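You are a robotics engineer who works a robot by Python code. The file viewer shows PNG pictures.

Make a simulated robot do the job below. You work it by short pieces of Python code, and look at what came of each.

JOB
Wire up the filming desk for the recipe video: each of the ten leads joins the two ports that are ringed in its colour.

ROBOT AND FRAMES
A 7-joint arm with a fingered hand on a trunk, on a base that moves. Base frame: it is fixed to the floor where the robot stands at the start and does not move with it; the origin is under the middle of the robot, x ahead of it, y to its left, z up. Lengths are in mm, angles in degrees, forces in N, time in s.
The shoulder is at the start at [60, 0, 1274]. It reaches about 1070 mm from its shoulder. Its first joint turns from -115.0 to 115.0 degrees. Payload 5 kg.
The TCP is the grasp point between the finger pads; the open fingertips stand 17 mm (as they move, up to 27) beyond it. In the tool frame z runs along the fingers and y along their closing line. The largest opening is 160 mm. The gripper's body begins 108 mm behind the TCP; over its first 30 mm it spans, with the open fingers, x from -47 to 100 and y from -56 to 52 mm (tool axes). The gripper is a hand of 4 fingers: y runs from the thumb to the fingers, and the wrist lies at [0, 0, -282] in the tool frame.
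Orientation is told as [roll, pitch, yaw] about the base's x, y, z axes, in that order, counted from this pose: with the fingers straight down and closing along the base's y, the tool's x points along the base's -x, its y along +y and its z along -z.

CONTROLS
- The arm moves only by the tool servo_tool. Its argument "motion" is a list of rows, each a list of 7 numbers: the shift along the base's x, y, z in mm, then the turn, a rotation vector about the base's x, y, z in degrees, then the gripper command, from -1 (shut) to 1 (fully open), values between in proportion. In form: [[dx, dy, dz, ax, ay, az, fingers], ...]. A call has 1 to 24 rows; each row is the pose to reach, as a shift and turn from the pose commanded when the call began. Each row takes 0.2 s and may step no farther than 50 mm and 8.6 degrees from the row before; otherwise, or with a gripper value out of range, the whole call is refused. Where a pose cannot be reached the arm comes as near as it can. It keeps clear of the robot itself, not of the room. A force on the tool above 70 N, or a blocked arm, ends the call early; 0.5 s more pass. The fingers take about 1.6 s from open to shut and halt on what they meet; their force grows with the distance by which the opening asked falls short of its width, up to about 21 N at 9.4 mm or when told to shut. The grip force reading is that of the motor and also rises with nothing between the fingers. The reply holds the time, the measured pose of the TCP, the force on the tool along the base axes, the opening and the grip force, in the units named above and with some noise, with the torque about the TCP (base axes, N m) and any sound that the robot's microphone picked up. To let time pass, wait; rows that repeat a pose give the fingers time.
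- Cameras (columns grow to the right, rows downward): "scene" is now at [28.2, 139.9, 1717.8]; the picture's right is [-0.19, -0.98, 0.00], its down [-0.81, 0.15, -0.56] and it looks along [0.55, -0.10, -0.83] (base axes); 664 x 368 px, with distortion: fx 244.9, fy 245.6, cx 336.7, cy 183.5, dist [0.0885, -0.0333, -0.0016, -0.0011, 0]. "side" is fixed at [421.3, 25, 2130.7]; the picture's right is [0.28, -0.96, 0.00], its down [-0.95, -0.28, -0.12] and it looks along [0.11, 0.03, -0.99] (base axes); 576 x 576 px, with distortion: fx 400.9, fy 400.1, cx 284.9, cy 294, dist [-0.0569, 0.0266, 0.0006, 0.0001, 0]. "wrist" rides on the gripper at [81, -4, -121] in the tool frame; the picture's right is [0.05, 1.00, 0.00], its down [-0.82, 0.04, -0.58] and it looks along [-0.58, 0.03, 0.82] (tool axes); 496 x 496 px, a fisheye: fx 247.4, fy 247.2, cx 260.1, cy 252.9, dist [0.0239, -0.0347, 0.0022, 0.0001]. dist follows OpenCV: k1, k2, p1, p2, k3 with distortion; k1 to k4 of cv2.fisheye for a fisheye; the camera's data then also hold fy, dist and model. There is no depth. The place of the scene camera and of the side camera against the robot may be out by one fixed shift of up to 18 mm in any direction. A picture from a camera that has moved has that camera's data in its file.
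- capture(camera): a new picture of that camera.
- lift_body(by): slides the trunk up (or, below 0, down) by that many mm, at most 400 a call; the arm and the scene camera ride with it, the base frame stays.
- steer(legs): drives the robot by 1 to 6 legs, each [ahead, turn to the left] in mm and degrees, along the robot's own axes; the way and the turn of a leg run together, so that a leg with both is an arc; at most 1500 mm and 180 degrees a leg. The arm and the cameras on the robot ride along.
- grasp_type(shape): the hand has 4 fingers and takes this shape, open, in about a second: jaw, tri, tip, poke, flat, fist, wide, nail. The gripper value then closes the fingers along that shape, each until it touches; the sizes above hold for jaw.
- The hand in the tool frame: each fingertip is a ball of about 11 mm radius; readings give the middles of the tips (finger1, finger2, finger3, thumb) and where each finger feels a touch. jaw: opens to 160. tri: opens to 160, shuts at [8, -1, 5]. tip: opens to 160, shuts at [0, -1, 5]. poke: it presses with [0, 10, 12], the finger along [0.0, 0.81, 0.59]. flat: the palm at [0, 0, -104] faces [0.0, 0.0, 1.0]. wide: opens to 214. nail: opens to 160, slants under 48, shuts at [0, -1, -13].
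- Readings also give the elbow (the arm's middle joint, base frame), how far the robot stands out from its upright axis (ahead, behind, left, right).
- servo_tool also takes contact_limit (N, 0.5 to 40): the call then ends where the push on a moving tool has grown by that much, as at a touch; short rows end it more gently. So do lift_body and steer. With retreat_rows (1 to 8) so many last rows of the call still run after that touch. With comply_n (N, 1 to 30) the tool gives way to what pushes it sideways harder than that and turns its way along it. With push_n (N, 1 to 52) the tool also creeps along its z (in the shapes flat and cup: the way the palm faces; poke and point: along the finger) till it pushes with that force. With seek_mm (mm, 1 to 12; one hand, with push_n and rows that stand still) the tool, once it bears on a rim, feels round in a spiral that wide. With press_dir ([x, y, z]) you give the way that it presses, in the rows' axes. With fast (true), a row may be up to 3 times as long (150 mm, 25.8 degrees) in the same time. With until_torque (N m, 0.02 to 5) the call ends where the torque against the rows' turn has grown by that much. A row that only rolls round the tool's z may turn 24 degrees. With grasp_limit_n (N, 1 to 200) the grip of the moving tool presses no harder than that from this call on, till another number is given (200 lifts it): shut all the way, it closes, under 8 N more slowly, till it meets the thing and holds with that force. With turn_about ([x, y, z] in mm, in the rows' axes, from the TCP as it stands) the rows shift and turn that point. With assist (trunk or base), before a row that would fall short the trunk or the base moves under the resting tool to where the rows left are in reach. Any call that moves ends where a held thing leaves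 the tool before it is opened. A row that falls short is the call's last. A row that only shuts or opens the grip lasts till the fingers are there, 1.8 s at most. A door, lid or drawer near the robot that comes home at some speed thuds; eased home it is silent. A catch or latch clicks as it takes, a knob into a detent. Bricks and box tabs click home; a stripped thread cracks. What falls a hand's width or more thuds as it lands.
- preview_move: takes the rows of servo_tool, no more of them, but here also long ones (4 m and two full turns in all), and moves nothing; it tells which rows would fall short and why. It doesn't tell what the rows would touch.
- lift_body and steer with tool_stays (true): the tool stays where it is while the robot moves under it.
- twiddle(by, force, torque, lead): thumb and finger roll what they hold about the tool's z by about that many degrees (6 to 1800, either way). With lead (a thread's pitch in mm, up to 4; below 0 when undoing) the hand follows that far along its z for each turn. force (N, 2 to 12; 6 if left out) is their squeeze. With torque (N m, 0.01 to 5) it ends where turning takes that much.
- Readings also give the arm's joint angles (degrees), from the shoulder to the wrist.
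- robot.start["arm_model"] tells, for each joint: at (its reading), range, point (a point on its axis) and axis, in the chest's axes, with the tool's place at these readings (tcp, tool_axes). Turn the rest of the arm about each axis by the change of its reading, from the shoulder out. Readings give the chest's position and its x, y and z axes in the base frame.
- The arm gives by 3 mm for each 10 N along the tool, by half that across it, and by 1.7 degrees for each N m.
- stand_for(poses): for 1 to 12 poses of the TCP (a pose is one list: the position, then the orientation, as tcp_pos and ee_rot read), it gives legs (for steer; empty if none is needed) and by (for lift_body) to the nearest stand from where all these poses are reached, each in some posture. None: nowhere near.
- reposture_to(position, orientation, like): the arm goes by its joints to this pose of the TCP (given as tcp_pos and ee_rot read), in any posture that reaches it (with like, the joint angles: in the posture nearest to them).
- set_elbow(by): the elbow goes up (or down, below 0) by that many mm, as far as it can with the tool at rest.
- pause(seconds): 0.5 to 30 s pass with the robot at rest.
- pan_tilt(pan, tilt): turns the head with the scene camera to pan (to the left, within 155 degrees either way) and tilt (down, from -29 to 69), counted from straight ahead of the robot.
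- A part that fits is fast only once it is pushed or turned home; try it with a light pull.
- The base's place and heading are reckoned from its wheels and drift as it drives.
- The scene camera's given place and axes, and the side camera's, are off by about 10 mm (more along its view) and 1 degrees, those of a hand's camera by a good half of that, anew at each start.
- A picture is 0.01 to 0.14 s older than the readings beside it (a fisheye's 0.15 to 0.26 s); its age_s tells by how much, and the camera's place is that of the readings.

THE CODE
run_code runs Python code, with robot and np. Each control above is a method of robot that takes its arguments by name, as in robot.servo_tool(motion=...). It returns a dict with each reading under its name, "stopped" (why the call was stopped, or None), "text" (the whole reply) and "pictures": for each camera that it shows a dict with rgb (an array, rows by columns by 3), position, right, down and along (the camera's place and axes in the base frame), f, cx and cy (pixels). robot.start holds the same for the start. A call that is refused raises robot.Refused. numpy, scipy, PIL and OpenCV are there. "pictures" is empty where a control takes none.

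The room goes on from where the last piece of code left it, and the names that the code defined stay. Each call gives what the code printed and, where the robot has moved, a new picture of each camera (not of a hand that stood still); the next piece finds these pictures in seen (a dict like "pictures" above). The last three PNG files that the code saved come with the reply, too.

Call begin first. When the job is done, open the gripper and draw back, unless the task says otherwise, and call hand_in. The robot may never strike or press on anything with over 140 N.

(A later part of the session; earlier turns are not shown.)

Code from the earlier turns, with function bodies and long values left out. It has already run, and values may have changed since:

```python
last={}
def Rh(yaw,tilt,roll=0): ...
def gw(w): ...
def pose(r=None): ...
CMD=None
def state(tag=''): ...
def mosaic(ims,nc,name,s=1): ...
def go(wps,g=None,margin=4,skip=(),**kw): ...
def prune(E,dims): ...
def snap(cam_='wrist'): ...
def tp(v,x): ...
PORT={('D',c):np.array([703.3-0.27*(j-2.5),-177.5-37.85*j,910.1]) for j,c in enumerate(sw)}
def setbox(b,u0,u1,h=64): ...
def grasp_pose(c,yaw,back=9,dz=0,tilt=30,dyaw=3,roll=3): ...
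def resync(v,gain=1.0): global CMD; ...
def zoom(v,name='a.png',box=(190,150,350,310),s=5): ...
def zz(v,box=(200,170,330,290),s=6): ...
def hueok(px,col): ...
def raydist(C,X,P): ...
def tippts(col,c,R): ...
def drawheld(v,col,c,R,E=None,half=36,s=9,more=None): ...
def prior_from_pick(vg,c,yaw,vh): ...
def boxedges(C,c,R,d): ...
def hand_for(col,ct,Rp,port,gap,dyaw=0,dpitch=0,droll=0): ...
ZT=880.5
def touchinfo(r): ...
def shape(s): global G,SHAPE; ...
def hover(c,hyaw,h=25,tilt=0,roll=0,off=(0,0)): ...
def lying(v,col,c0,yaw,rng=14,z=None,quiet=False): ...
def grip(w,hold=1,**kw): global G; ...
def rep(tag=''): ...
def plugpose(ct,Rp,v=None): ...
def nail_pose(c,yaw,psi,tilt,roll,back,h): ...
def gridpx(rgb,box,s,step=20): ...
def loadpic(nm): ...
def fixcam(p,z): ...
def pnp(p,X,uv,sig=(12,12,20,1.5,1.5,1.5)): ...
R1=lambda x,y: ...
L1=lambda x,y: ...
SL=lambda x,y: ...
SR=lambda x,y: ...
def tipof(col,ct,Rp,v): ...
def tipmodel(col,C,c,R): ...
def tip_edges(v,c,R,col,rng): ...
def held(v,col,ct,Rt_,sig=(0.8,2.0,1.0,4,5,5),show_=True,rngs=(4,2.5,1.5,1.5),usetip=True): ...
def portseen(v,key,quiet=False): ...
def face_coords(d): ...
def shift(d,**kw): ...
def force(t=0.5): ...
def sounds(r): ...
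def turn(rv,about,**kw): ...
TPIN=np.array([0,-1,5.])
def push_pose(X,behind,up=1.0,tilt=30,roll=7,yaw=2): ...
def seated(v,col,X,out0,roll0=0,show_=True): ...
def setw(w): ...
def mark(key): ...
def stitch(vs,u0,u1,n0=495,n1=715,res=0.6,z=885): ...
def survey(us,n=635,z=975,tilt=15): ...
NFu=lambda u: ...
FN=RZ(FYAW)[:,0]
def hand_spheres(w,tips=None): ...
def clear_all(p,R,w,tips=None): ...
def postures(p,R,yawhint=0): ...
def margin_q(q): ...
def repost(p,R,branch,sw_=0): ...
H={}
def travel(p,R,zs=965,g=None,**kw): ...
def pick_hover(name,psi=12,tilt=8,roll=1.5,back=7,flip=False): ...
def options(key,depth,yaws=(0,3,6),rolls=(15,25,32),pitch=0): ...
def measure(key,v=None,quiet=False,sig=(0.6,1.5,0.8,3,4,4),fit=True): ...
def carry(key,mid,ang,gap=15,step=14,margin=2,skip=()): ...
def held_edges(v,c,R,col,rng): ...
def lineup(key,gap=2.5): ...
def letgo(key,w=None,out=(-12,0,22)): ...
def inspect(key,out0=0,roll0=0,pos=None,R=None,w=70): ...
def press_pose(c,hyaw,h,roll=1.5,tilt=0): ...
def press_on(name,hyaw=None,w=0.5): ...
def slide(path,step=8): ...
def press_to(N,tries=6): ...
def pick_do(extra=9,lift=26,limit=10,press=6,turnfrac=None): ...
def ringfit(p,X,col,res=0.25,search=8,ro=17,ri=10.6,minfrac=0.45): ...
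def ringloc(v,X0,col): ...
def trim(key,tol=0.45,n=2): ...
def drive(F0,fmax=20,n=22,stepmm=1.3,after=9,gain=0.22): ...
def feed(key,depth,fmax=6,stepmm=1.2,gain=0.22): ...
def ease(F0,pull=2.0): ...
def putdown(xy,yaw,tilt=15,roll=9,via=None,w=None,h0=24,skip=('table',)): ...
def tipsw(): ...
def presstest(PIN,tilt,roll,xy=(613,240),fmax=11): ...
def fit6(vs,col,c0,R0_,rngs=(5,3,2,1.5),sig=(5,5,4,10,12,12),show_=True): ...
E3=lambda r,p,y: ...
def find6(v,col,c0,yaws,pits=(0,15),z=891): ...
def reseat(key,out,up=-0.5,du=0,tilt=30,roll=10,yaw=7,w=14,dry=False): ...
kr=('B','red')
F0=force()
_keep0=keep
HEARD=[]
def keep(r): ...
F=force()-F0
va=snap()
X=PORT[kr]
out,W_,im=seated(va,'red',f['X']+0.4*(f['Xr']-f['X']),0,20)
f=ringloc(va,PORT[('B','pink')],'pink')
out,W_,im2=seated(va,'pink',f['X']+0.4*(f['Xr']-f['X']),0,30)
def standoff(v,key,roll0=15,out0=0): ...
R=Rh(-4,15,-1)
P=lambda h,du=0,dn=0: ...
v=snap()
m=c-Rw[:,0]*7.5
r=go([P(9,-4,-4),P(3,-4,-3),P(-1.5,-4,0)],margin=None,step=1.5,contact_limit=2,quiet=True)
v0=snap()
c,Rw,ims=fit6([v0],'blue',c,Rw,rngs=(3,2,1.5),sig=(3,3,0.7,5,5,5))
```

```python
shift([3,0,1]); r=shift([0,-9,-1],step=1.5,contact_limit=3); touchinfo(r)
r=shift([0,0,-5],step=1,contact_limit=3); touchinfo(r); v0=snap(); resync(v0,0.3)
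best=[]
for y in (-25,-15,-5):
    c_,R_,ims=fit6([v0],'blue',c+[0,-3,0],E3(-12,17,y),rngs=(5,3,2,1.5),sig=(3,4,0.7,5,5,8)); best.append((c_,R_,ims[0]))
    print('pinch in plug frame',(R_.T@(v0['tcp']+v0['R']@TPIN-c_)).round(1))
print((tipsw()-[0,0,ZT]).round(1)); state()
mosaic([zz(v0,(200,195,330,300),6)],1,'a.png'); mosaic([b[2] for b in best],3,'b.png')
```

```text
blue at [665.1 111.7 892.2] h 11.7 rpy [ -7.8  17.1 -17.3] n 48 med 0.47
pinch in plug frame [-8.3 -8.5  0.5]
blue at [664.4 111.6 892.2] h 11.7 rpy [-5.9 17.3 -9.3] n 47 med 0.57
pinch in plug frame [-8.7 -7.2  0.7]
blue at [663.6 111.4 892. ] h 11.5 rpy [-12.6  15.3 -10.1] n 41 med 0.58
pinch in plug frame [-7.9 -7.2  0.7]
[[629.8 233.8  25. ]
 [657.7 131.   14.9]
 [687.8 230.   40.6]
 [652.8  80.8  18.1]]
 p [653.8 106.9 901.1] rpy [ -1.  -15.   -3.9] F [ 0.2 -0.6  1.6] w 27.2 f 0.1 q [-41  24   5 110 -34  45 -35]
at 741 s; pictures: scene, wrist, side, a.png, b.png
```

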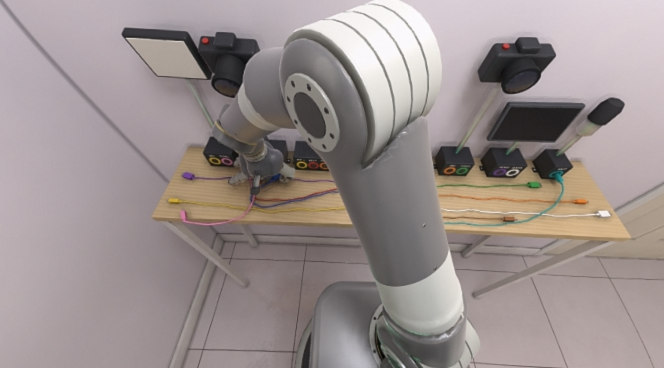

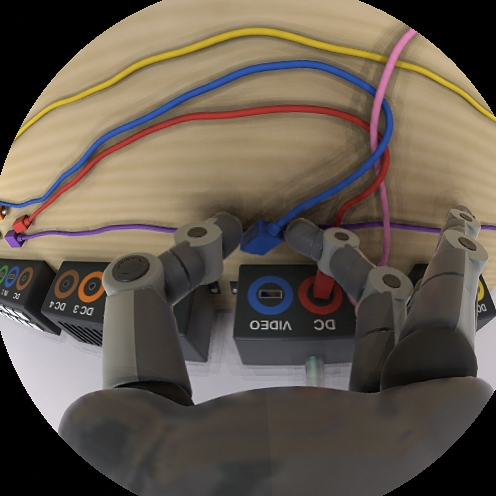

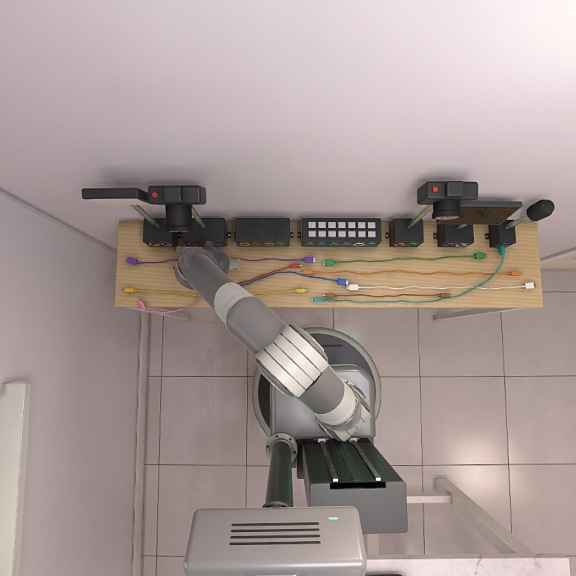

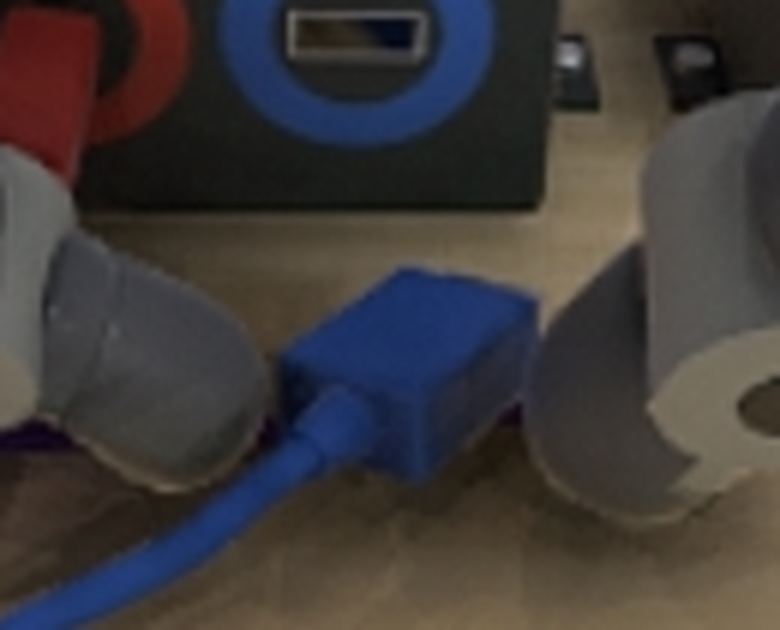

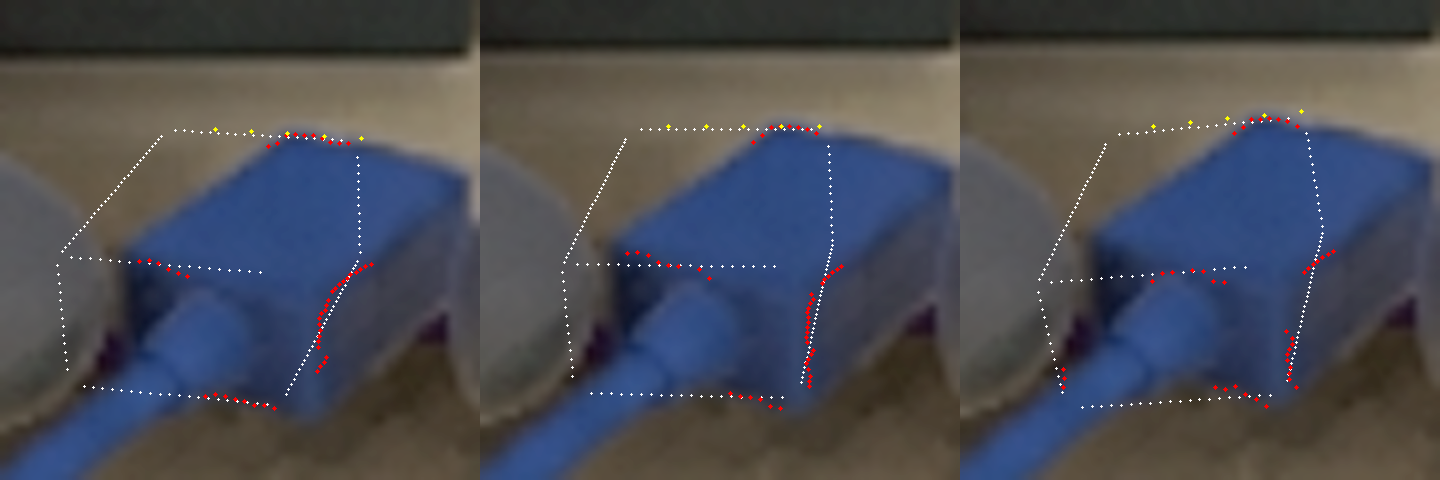

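```python
c,Rw,ims=find6(v0,'blue',(665,103),(-40,-32,-25),pits=(15,),z=892.2)
c,Rw,ims=fit6([v0],'blue',c,Rw,rngs=(3,2,1.5),sig=(3,3,0.7,5,5,5))
T=v0['tcp']+v0['tips']@v0['R'].T; print('f2',(Rw.T@(T[1]-c)).round(1),'thumb',(Rw.T@(T[3]-c)).round(1))
mosaic(ims,1,'b.png')
```

```text
blue at [664.6 104.9 891.2] h 10.7 rpy [ -9.7  11.4 -34.4] n 89 med 0.21
blue at [664.8 104.8 891. ] h 10.5 rpy [-10.2  11.2 -34.7] n 91 med 0.22
f2 [-20.8  17.5   3.4] thumb [  2.5 -27.2   3.2]
at 741 s; pictures: b.png
```

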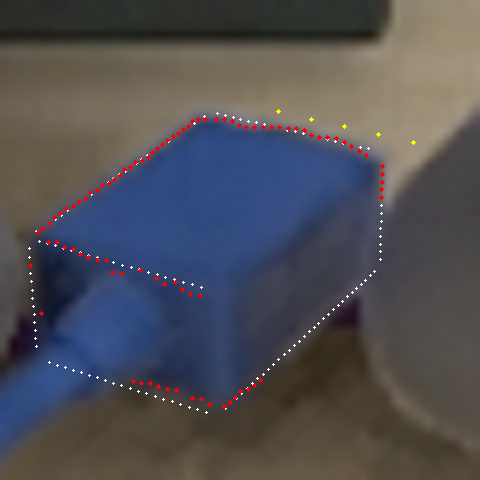

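```python
shift([1,1.5,0.5]); r=shift([5,-2,-1.5],step=1.2,contact_limit=3); touchinfo(r); v0=snap()
c,Rw,ims=fit6([v0],'blue',c,Rw,rngs=(4,3,2,1.5),sig=(3,3,1,5,5,5))
T=v0['tcp']+v0['tips']@v0['R'].T; print('f2',(Rw.T@(T[1]-c)).round(1),'thumb',(Rw.T@(T[3]-c)).round(1)); state()
grip(0,hold=1,grasp_limit_n=6); v1=snap(); rep(); force(1.0); v2=snap(); rep()
mosaic([zz(x,(210,195,320,290),5) for x in (v0,v1,v2)],3,'a.png')
```

```text
blue at [665.6 104.9 890.6] h 10.1 rpy [-10.4  12.9 -34.7] n 85 med 0.23
f2 [-20.9  17.5   2.3] thumb [  2.8 -27.2   3.8]
 p [656.9 106.8 901.3] rpy [ -0.7 -14.9  -4. ] F [-1.6 -0.3  2. ] w 25.1 f 0.1 q [-40  24   5 110 -34  45 -35]
 p [657.1 107.2 901.3] rpy [ -0.7 -14.9  -4. ] F [-1.3  1.3  1.8] w 15.1 f 5.7 q [-40  24   5 110 -34  45 -35]
   tips [[29.7, 106.0, -0.6], [0.4, 19.2, 7.3], [-30.0, 104.4, -0.2], [-0.4, -20.6, 3.8]]
   f2 at [-0.9, 10.8, 6.3] rel [-1.3 -8.4 -1. ] world [660.3 117.7 895.3]
   th at [-3.0, -9.8, 5.9] rel [-2.6 10.8  2.1] world [660.8  97.  896.5]
 p [656.9 106.7 900.4] rpy [ -0.6 -14.9  -4. ] F [-0.1  2.6  2.8] w 15.1 f 6.3 q [-40  24   5 110 -34  45 -35]
   tips [[30.0, 106.5, 0.2], [0.4, 19.2, 7.3], [-30.6, 98.5, 3.7], [-0.4, -20.6, 3.8]]
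   f2 at [-0.8, 10.7, 6.6] rel [-1.2 -8.5 -0.7] world [660.2 117.1 894.1]
   f3 at [-29.5, 87.5, -0.3] rel [  1.1 -11.   -4. ] world [691.6 192.  907.4]
   th at [-2.7, -9.9, 6.0] rel [-2.3 10.7  2.2] world [660.4  96.5 895.4]
at 747 s; pictures: scene, wrist, side, a.png
```

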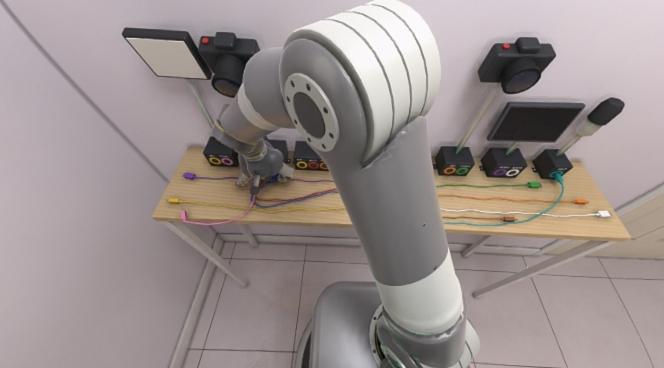

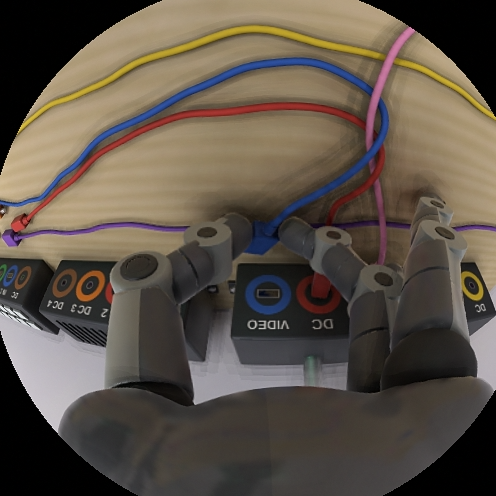

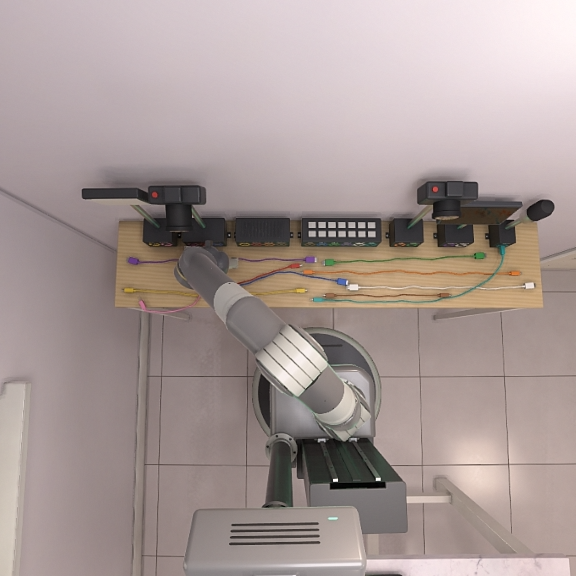

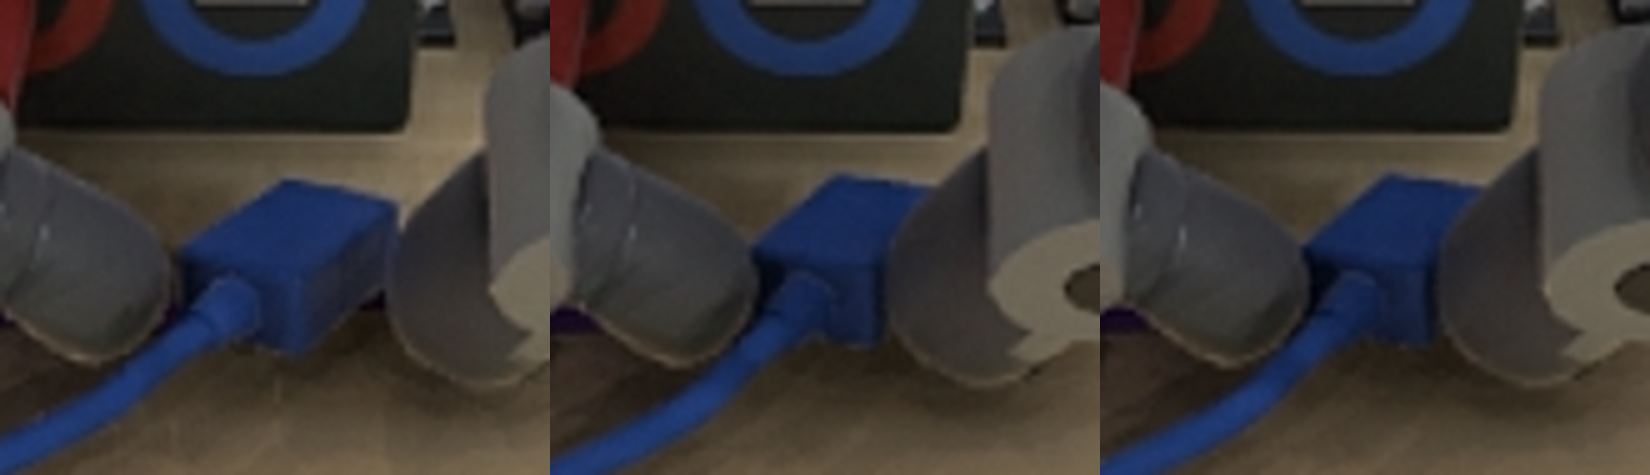

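```python
go([(CMD[0]+[-3,5,7],CMD[1]),(CMD[0]+[-12,6,18],CMD[1]),(CMD[0]+[-18,4,20],Rh(10,25,2))],step=6,margin=None,check=False); v=snap(); resync(v,.7); rep()
mid=(v['tips'][1]+v['tips'][3])/2+[0,1,0]; res=[]
for sk in (12,20):
    Rp=v1['R'].T@E3(-5,12,-4-sk); ct=mid+Rp@[12,0,-2.5]
    res.append(held(v,'blue',ct,Rp,sig=(3,2,1.5,6,6,8),rngs=(6,4,2.5,1.5,1.5)))
mosaic([r[2] for r in res],2,'a.png')
```

```text
p [639.1 111.6 921.1] rpy [  1.7 -24.8   9.7] F [-0.2  0.  -0.2] w 15.0 f 6.3 q [-44  16   3 122 -44  29 -29]
   tips [[30.3, 107.4, -0.8], [0.4, 19.2, 7.3], [-30.0, 95.9, 3.9], [-0.4, -20.6, 3.8]]
   f2 at [-0.3, 10.7, 7.0] rel [-0.7 -8.5 -0.3] world [640.3 122.9 915.2]
   th at [-3.4, -9.8, 6.0] rel [-3.  10.8  2.2] world [646.4 103.1 916.8]
blue held: d [ 0.4  1.1  0.6 -3.9  4.5 -8.3] n 80 0 med 0.22 rpy [-5.2  6.9 -9.4] pinch [-12.2  -1.1   1.8]
blue held: d [ 0.3  1.2  0.6 -5.5  3.4 -0.8] n 80 0 med 0.2 rpy [-5.   6.9 -9.5] pinch [-12.2  -1.1   1.8]
at 749 s; pictures: scene, wrist, side, a.png
```

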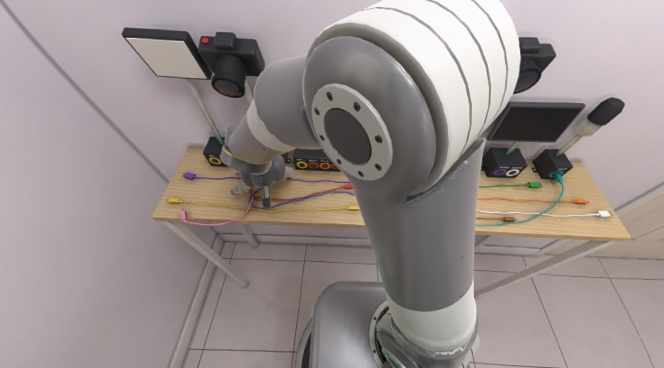

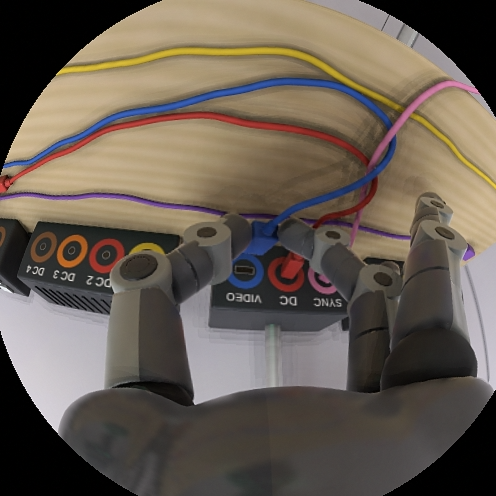

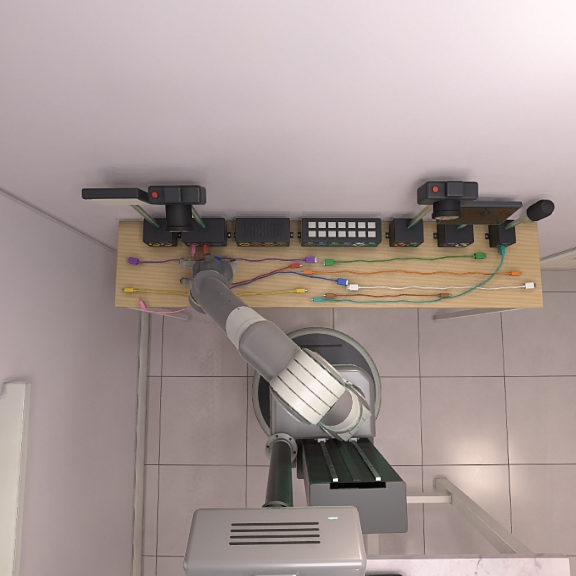

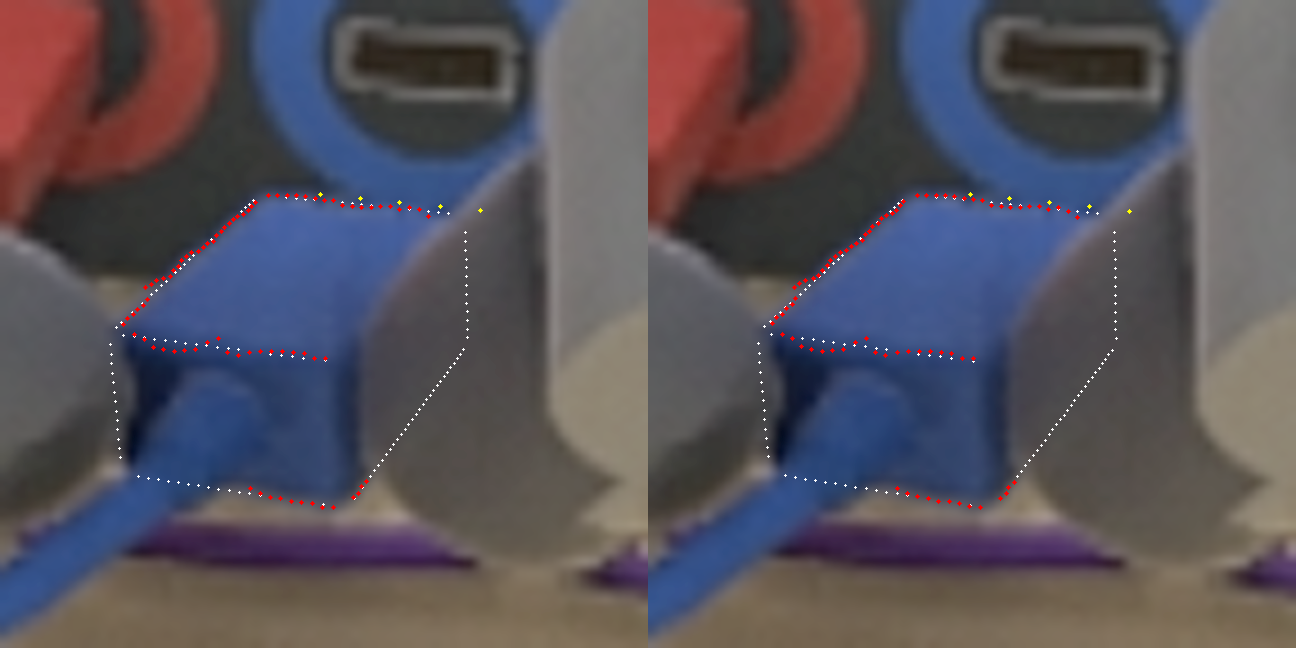

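```python
H.update(ct=res[1][0],Rp=res[1][1],col='blue'); key=('B','blue')
options(key,9,yaws=(-2,0),rolls=(0,))
ang=dict(droll=0,dyaw=0)
im=carry(key,[],ang,gap=12,margin=1)
ims=lineup(key,gap=2.5); rep()
mosaic([im]+ims,3,'a.png',0.9)
```

```text
roll 0 yaw -2 [  5. -33.  15.] {('f2', 'pBred'): 0.8, ('f2', 'rBred'): 1.3, ('th', 'B'): 8.5}
roll 0 yaw 0 [  5. -33.  17.] {('f2', 'pBred'): 2.4, ('f2', 'rBred'): 2.9, ('th', 'B'): 7.7}
pre p [654.5 107.5 914.9] rpy [  4.2 -32.9  17.4] F [-0.1 -0.5  0.5] w 15.0 f 6.4 q [-53  16  -9 129 -64  11  -8]
blue held: d [-0.   0.2 -0.   0.1  0.3 -0.7] n 79 0 med 0.24 rpy [-0.2  0.2 -1.3] pinch [-12.2  -1.3   1.8]
ring [706.4 109.9 908.9] Xr [704.1 109.2 909.8] n 29
tip-port [-12.9  -0.3  -0.7]
blue held: d [ 0.  -0.   0.1  0.5  0.4 -0. ] n 81 0 med 0.21 rpy [ 0.2  0.6 -1.3] pinch [-12.2  -1.3   1.7]
ring [706.4 109.8 909. ] Xr [704.1 109.1 909.9] n 29
tip-port [-12.9  -0.3  -0.8]
blue held: d [ 0.   0.2  0.1 -0.9  0.2 -0.2] n 78 0 med 0.2 rpy [-0.8 -0.3 -0.5] pinch [-12.2  -1.5   1.7]
ring [706.4 110.7 910.7] Xr [707.8 111.2 910.1] n 26
tip-port [-2.3 -0.1  0.1]
 p [666.3 108.  915.9] rpy [  3.8 -33.8  18.6] F [-0.2  0.2 -0.2] w 15.0 f 6.2 q [-54  16 -12 128 -67   9  -6]
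   tips [[30.3, 107.4, -0.8], [0.4, 19.2, 7.3], [-30.0, 95.9, 3.9], [-0.4, -20.6, 3.8]]
   f2 at [-0.9, 9.5, 7.4] rel [-1.3 -9.7  0.1] world [667.4 118.9 910.8]
   th at [-2.9, -11.0, 6.3] rel [-2.5  9.6  2.5] world [675.6 100.1 911.7]
at 753 s; pictures: scene, wrist, side, a.png
```

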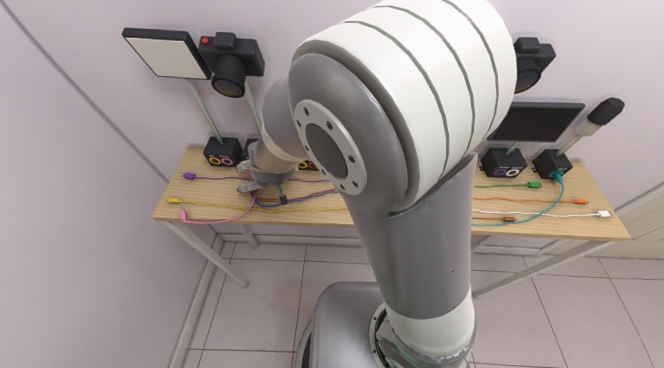

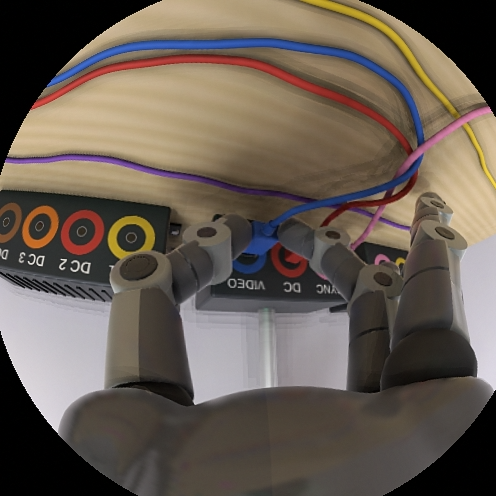

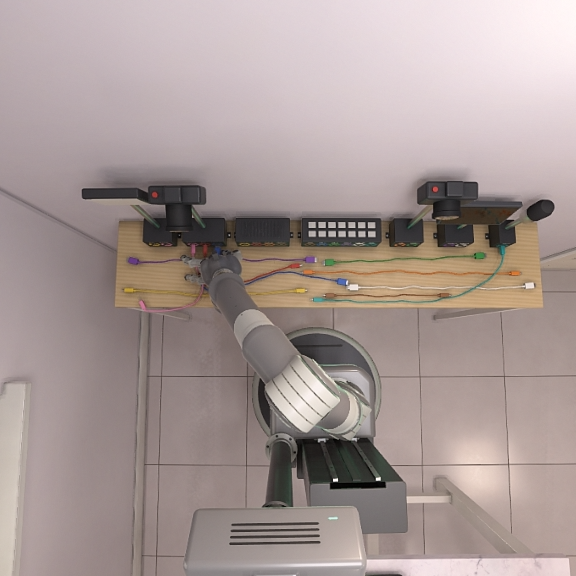

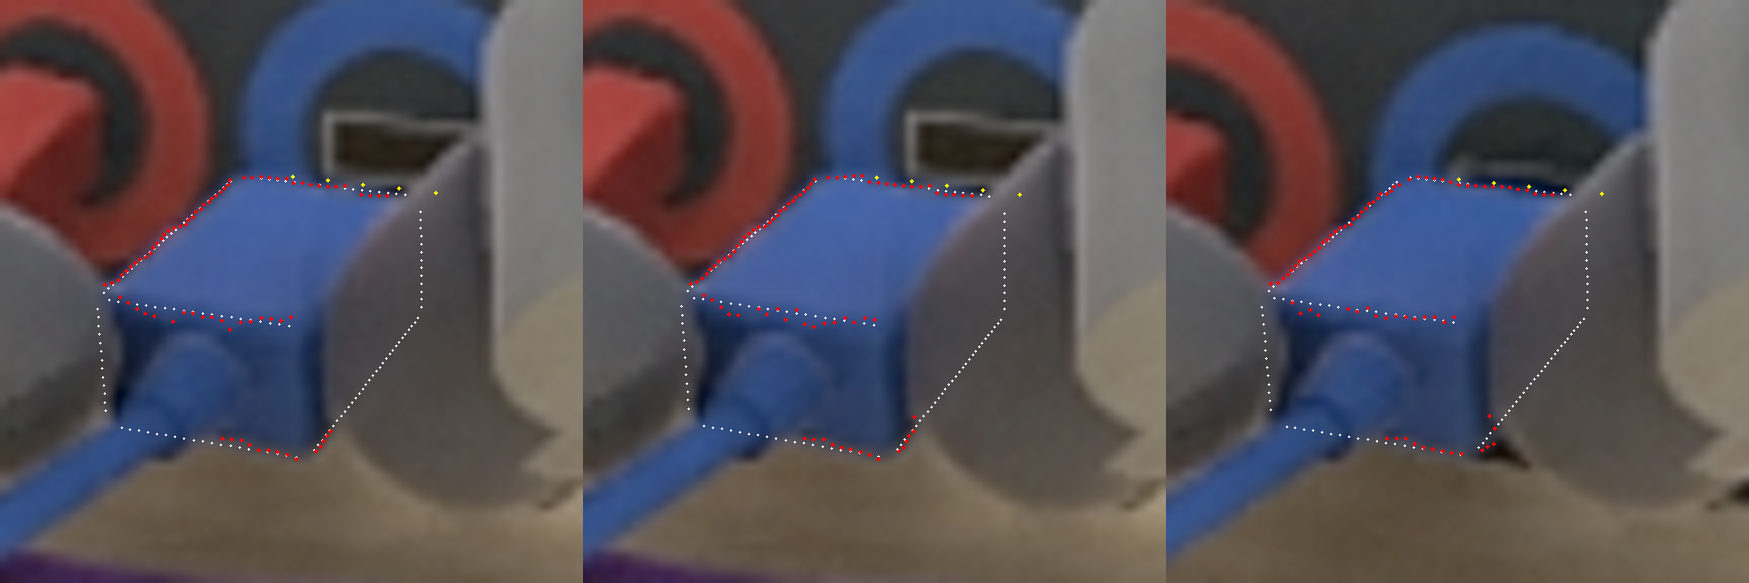

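```python
shift([0,-0.4,-0.2]); im=feed(key,5.5,fmax=5.5); rep()
mosaic([im],1,'a.png')
```

```text
-1.0:(0.2,0.4,0.2) 0.1:(0.1,0.2,0.0) 1.4:(0.3,0.2,0.1) 1.1:(-3.0,0.1,-0.0) 0.9:(-6.1,0.0,-0.1)
blue held: d [-0.2  0.8 -0.3 -0.6  0.8 -1.8] n 77 0 med 0.23 rpy [-1.4  0.6 -2.2] pinch [-12.5  -1.9   1.7]
ring [706.4 109.6 909.8] Xr [709.5 110.8 908.5] n 28
tip-port [ 1.  -1.3 -1.1]
 p [671.3 107.  916. ] rpy [  3.9 -33.6  18.6] F [-6.3  0.5  0.2] w 15.2 f 5.7 q [-52  17 -10 128 -65   9  -8]
   tips [[30.3, 107.4, -0.8], [0.4, 19.2, 7.3], [-30.0, 95.9, 3.9], [0.5, -19.6, 3.9]]
   f2 at [-1.1, 10.7, 7.1] rel [-1.5 -8.5 -0.2] world [671.9 119.  911.3]
   th at [-3.3, -9.9, 7.7] rel [-3.8  9.7  3.8] world [681.3 100.5 910.9]
at 759 s; pictures: scene, wrist, side, a.png
```

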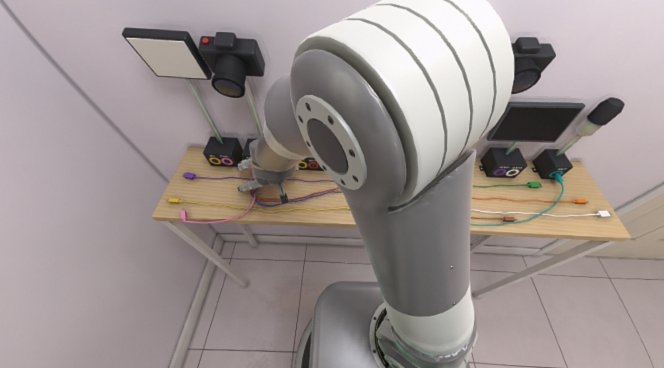

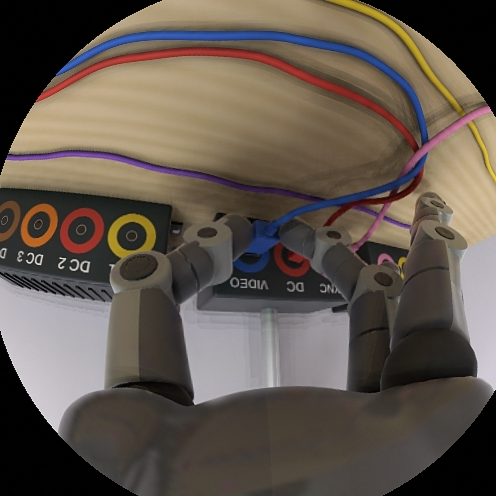

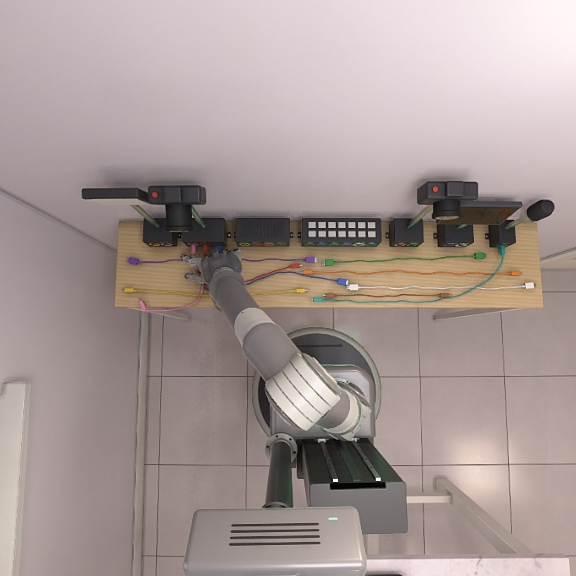

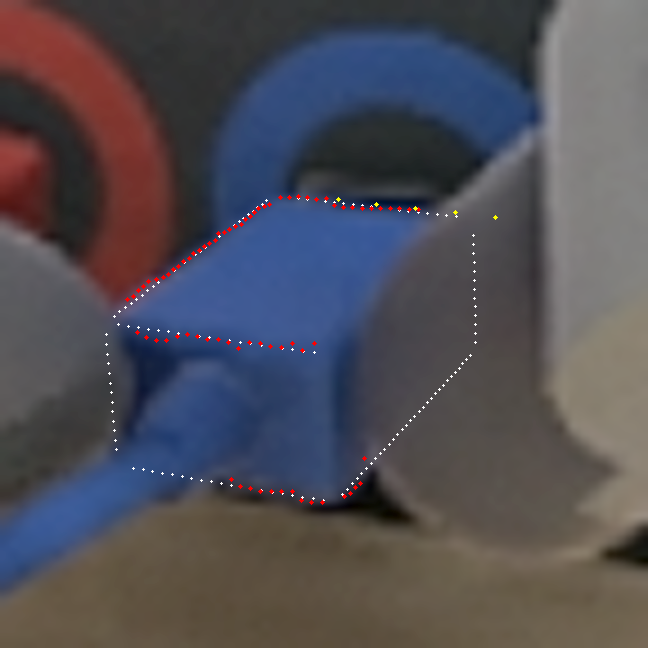

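```python
shift([-5,0,0],step=3); shift([0,1.0,1.3]); v,X,e,im0=measure(key); H['e']=e
im=feed(key,5.5,fmax=5); rep()
mosaic([im0,im],2,'a.png')
```

```text
blue held: d [ 0.2  0.3  0.2 -1.  -0.4 -0.6] n 77 0 med 0.18 rpy [-2.3  0.  -2.9] pinch [-12.1  -2.    1.3]
ring [706.4 109.4 910.7] Xr [708.4 110.1 909.9] n 27
tip-port [-1.1 -0.6  0. ]
0.1:(0.1,-0.0,0.4) 0.2:(-2.4,0.3,0.7) 0.5:(-4.5,0.5,0.8) 0.7:(-6.6,-0.2,0.3)
blue held: d [ 0.4  0.2  1.5 -1.1  3.2 -0.3] n 41 0 med 0.18 rpy [-3.6  3.3 -3.2] pinch [-12.7  -3.1   1.4]
ring [706.4 110.1 911. ] Xr [711.7 112.  908.7] n 23
tip-port [ 2.3  0.2 -0.5]
 p [670.9 108.2 917.8] rpy [  3.8 -33.7  18.6] F [-7.   0.3  0.1] w 9.5 f 5.7 q [-52  16 -10 128 -65   9  -8]
   tips [[30.3, 107.4, -0.8], [-0.6, 13.4, 5.8], [-29.4, 94.8, 4.2], [-0.1, -15.0, 2.9]]
   f2 at [-2.4, 10.0, 8.8] rel [-1.8 -3.4  3. ] world [673.7 120.2 912.4]
   th at [-2.0, -8.2, 6.2] rel [-1.9  6.8  3.3] world [678.5 102.5 913.3]
at 766 s; pictures: scene, wrist, side, a.png
```

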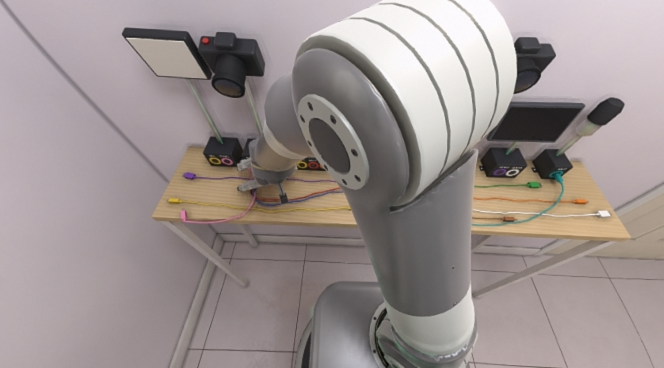

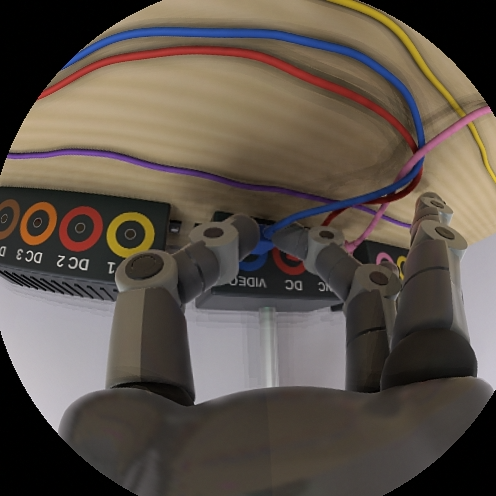

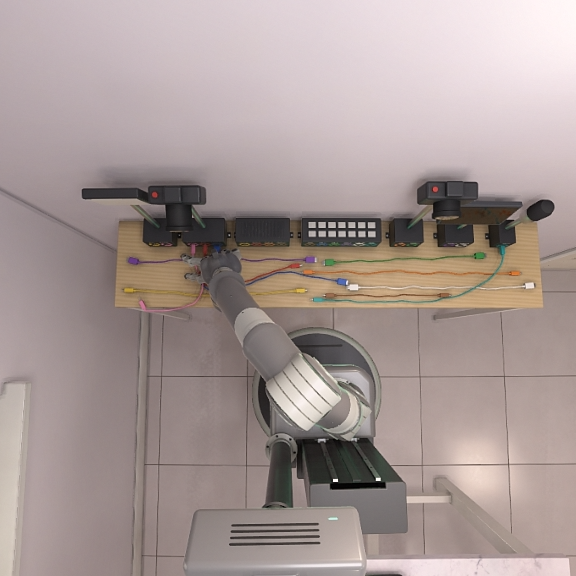

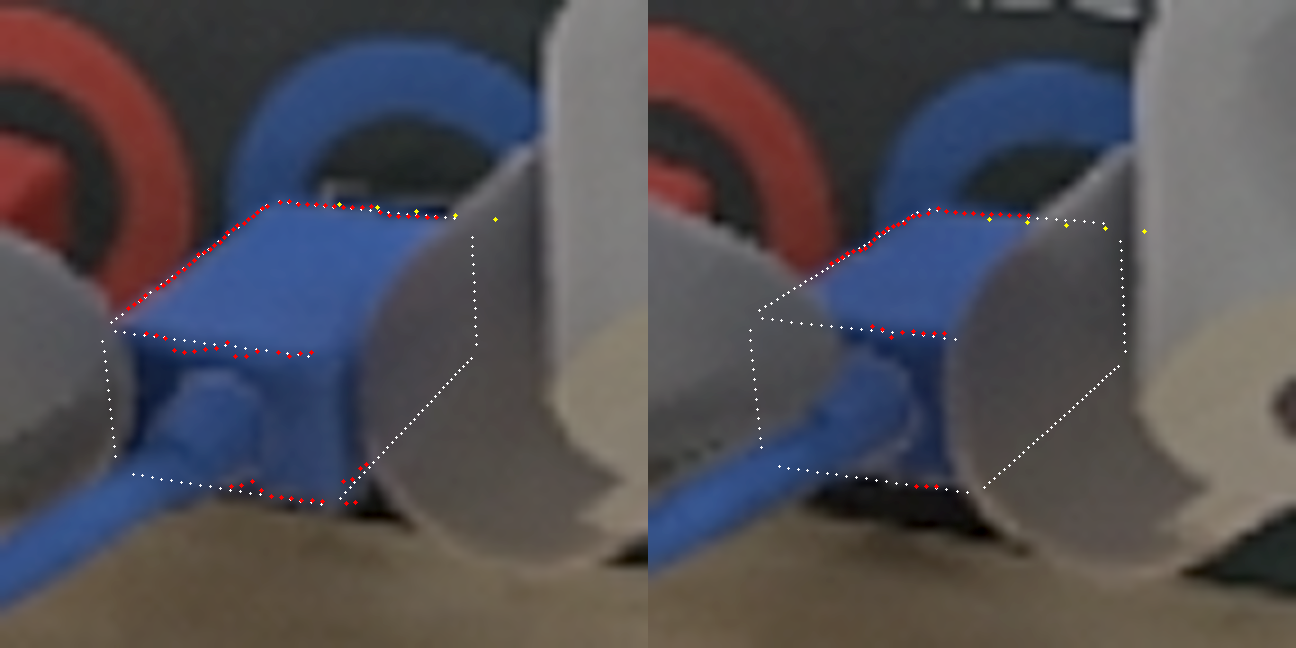

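```python
F0=H['F0']; p0=pose()[0]; ims=[]
for k in range(5):
    F=force()-F0; print(f'{face_coords(pose()[0]-p0).round(1)} F {F.round(1)} w {last["grip_width"]:.1f} f {last["finger_force"]:.1f}',[x is not None for x in last['touch']])
    ims.append(zz(snap(),(215,205,315,295),4))
    if F[0]<-12 or HEARD: break
    shift([1.3,*(np.clip(0.15*F[1:],-.5,.5)*(np.abs(F[1:])>1))])
rep(); mosaic(ims,3,'a.png')
```

```text
[0. 0. 0.] F [-6.3  0.3  0.7] w 9.5 f 6.1 [False, True, False, True]
[ 0.2 -0.1 -0.1] F [-7.   0.6  0.5] w 9.4 f 6.0 [False, True, False, True]
[ 1.2 -0.4 -1.4] F [-8.3  0.6  0.5] w 9.4 f 5.9 [False, True, False, True]
[ 0.6  0.4 -0.3] F [-9.1  0.8  0.8] w 9.4 f 6.2 [False, True, False, True]
[ 2.1  0.7 -1. ] F [-10.6   1.1   1.3] w 9.6 f 6.2 [False, True, False, True]
 p [674.4 109.5 917.7] rpy [  3.9 -33.7  18.9] F [-11.1   1.6   0.8] w 9.9 f 5.7 q [-50  17  -8 127 -63  10 -10]
   tips [[30.3, 107.4, -0.8], [-0.5, 16.2, 6.1], [-29.4, 94.8, 4.2], [-0.1, -15.0, 2.9]]
   f2 at [-4.3, 12.0, 7.9] rel [-3.8 -4.2  1.8] world [677.5 123.8 914.2]
   th at [-2.6, -8.7, 5.9] rel [-2.5  6.3  3. ] world [682.6 103.6 913.8]
at 774 s; pictures: scene, wrist, side, a.png
```

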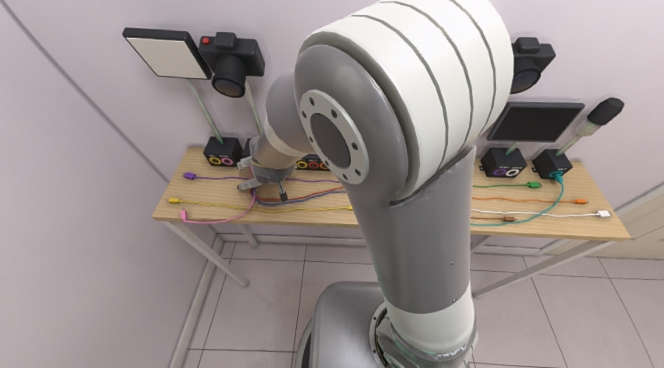

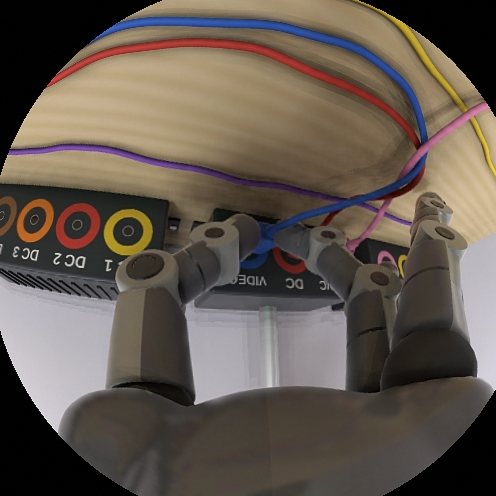

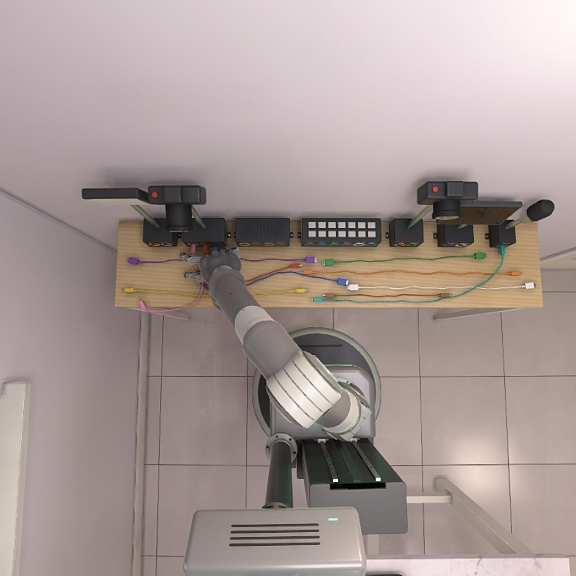

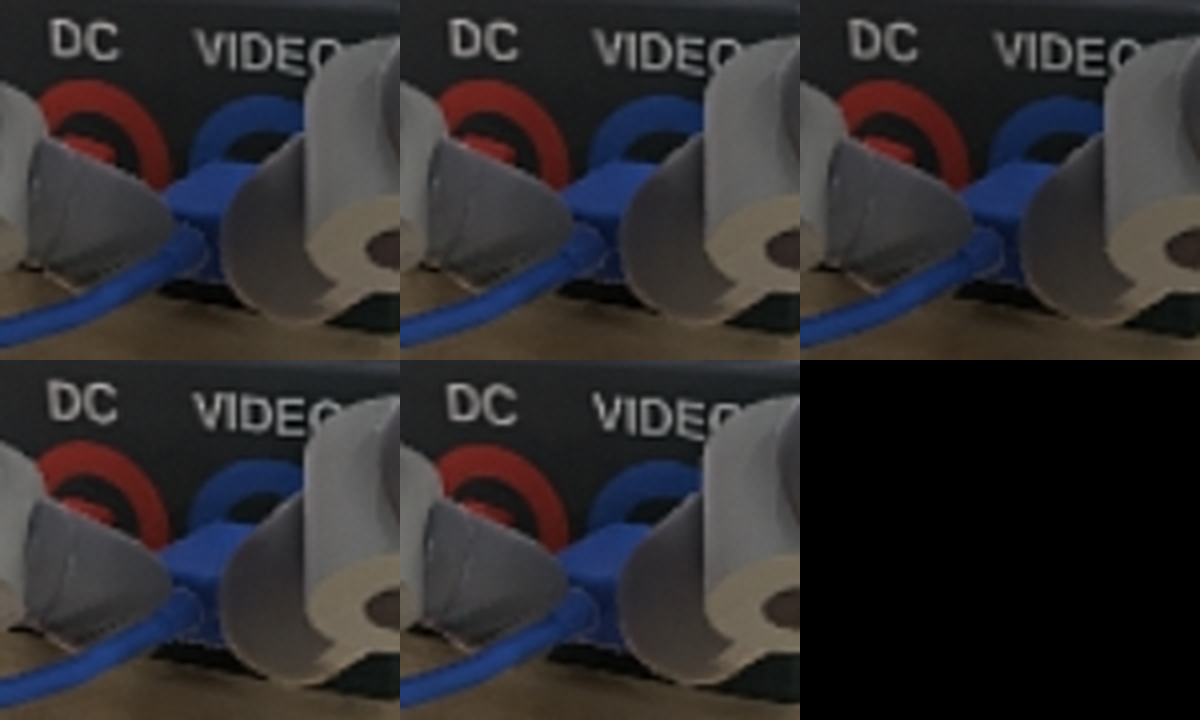

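```python
v=snap(); X=PORT[key]; f=ringloc(v,X,'blue'); print(f['X'],f['Xr'],f['n'])
f2_=ringloc(v,PORT[('C','yellow')],'yellow'); print(f2_['X']-PORT[('C','yellow')],f2_['Xr']-PORT[('C','yellow')],f2_['n'])
ims=[]
for o0 in (1,5,8):
    c,Rw,im=fit6([v],'blue',X-FN*(14+o0)+[0,0,1.5],E3(-2,5,-2),rngs=(4,3,2,1.5),sig=(2,1.5,1.5,4,5,5)); ims+=im
    print('  tip',face_coords(c+Rw[:,0]*23-X).round(1),'rear',face_coords(c-Rw[:,0]*14-X).round(1))
mosaic(ims,3,'a.png')
```

```text
Traceback (most recent call last):
  File "code124", line 2, in <module>
    v=snap(); X=PORT[key]; f=ringloc(v,X,'blue'); print(f['X'],f['Xr'],f['n'])
                                                        ~^^^^^
TypeError: 'NoneType' object is not subscriptable
at 774 s; pictures: scene, wrist, side
```

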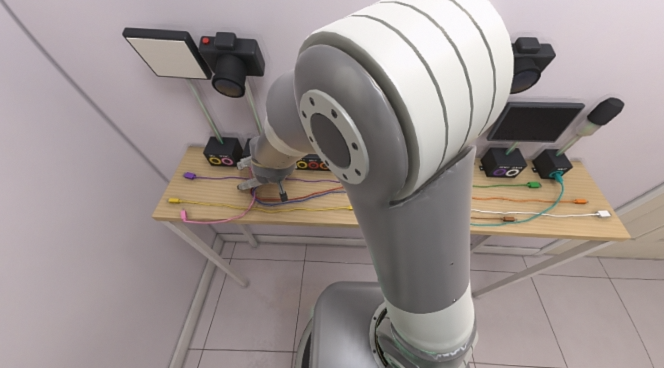

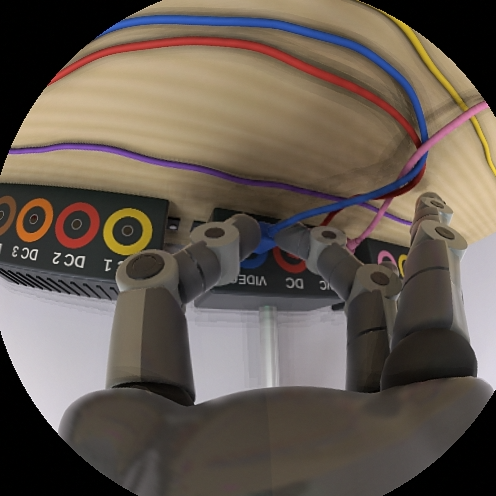

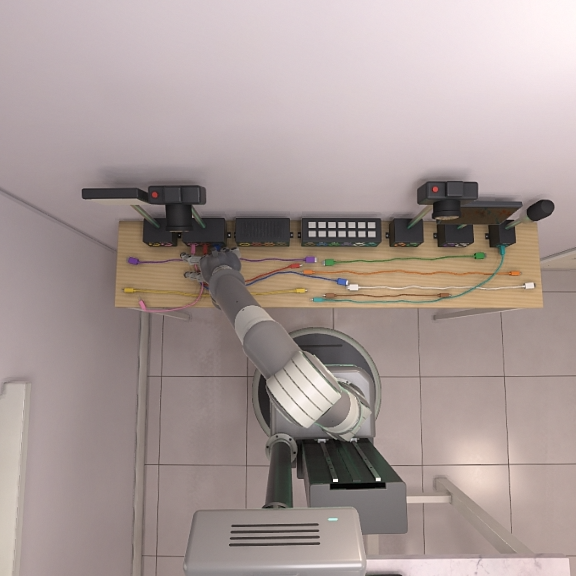

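```python
f2_=ringloc(v,PORT[('C','yellow')],'yellow'); print(f2_['X']-PORT[('C','yellow')],f2_['Xr']-PORT[('C','yellow')],f2_['n'])
ims=[]
for o0 in (1,5,8):
    c,Rw,im=fit6([v],'blue',X-FN*(14+o0)+[0,0,1.5],E3(-2,5,-2),rngs=(4,3,2,1.5),sig=(2,1.5,1.5,4,5,5)); ims+=im
    print('  tip',face_coords(c+Rw[:,0]*23-X).round(1),'rear',face_coords(c-Rw[:,0]*14-X).round(1))
mosaic(ims,3,'a.png'); mosaic([zz(v,(215,205,315,295),9)],1,'b.png')
```

```text
[ 0.   -1.07  0.17] [-1.   -0.9   0.62] 68
blue at [688.5 113.  911.3] h 30.8 rpy [ 0.2  3.3 -7.3] n 51 med 0.14
  tip [ 4.9 -0.2  0.2] rear [-31.7   4.3   2.4]
blue at [686.7 112.2 912.1] h 31.6 rpy [-0.7  3.6 -7.1] n 49 med 0.14
  tip [ 3.1 -1.   1. ] rear [-33.6   3.4   3.3]
blue at [685.2 111.4 912.8] h 32.3 rpy [-0.8  4.  -6.8] n 51 med 0.14
  tip [ 1.6 -1.6  1.5] rear [-35.1   2.5   4.1]
at 774 s; pictures: a.png, b.png
```

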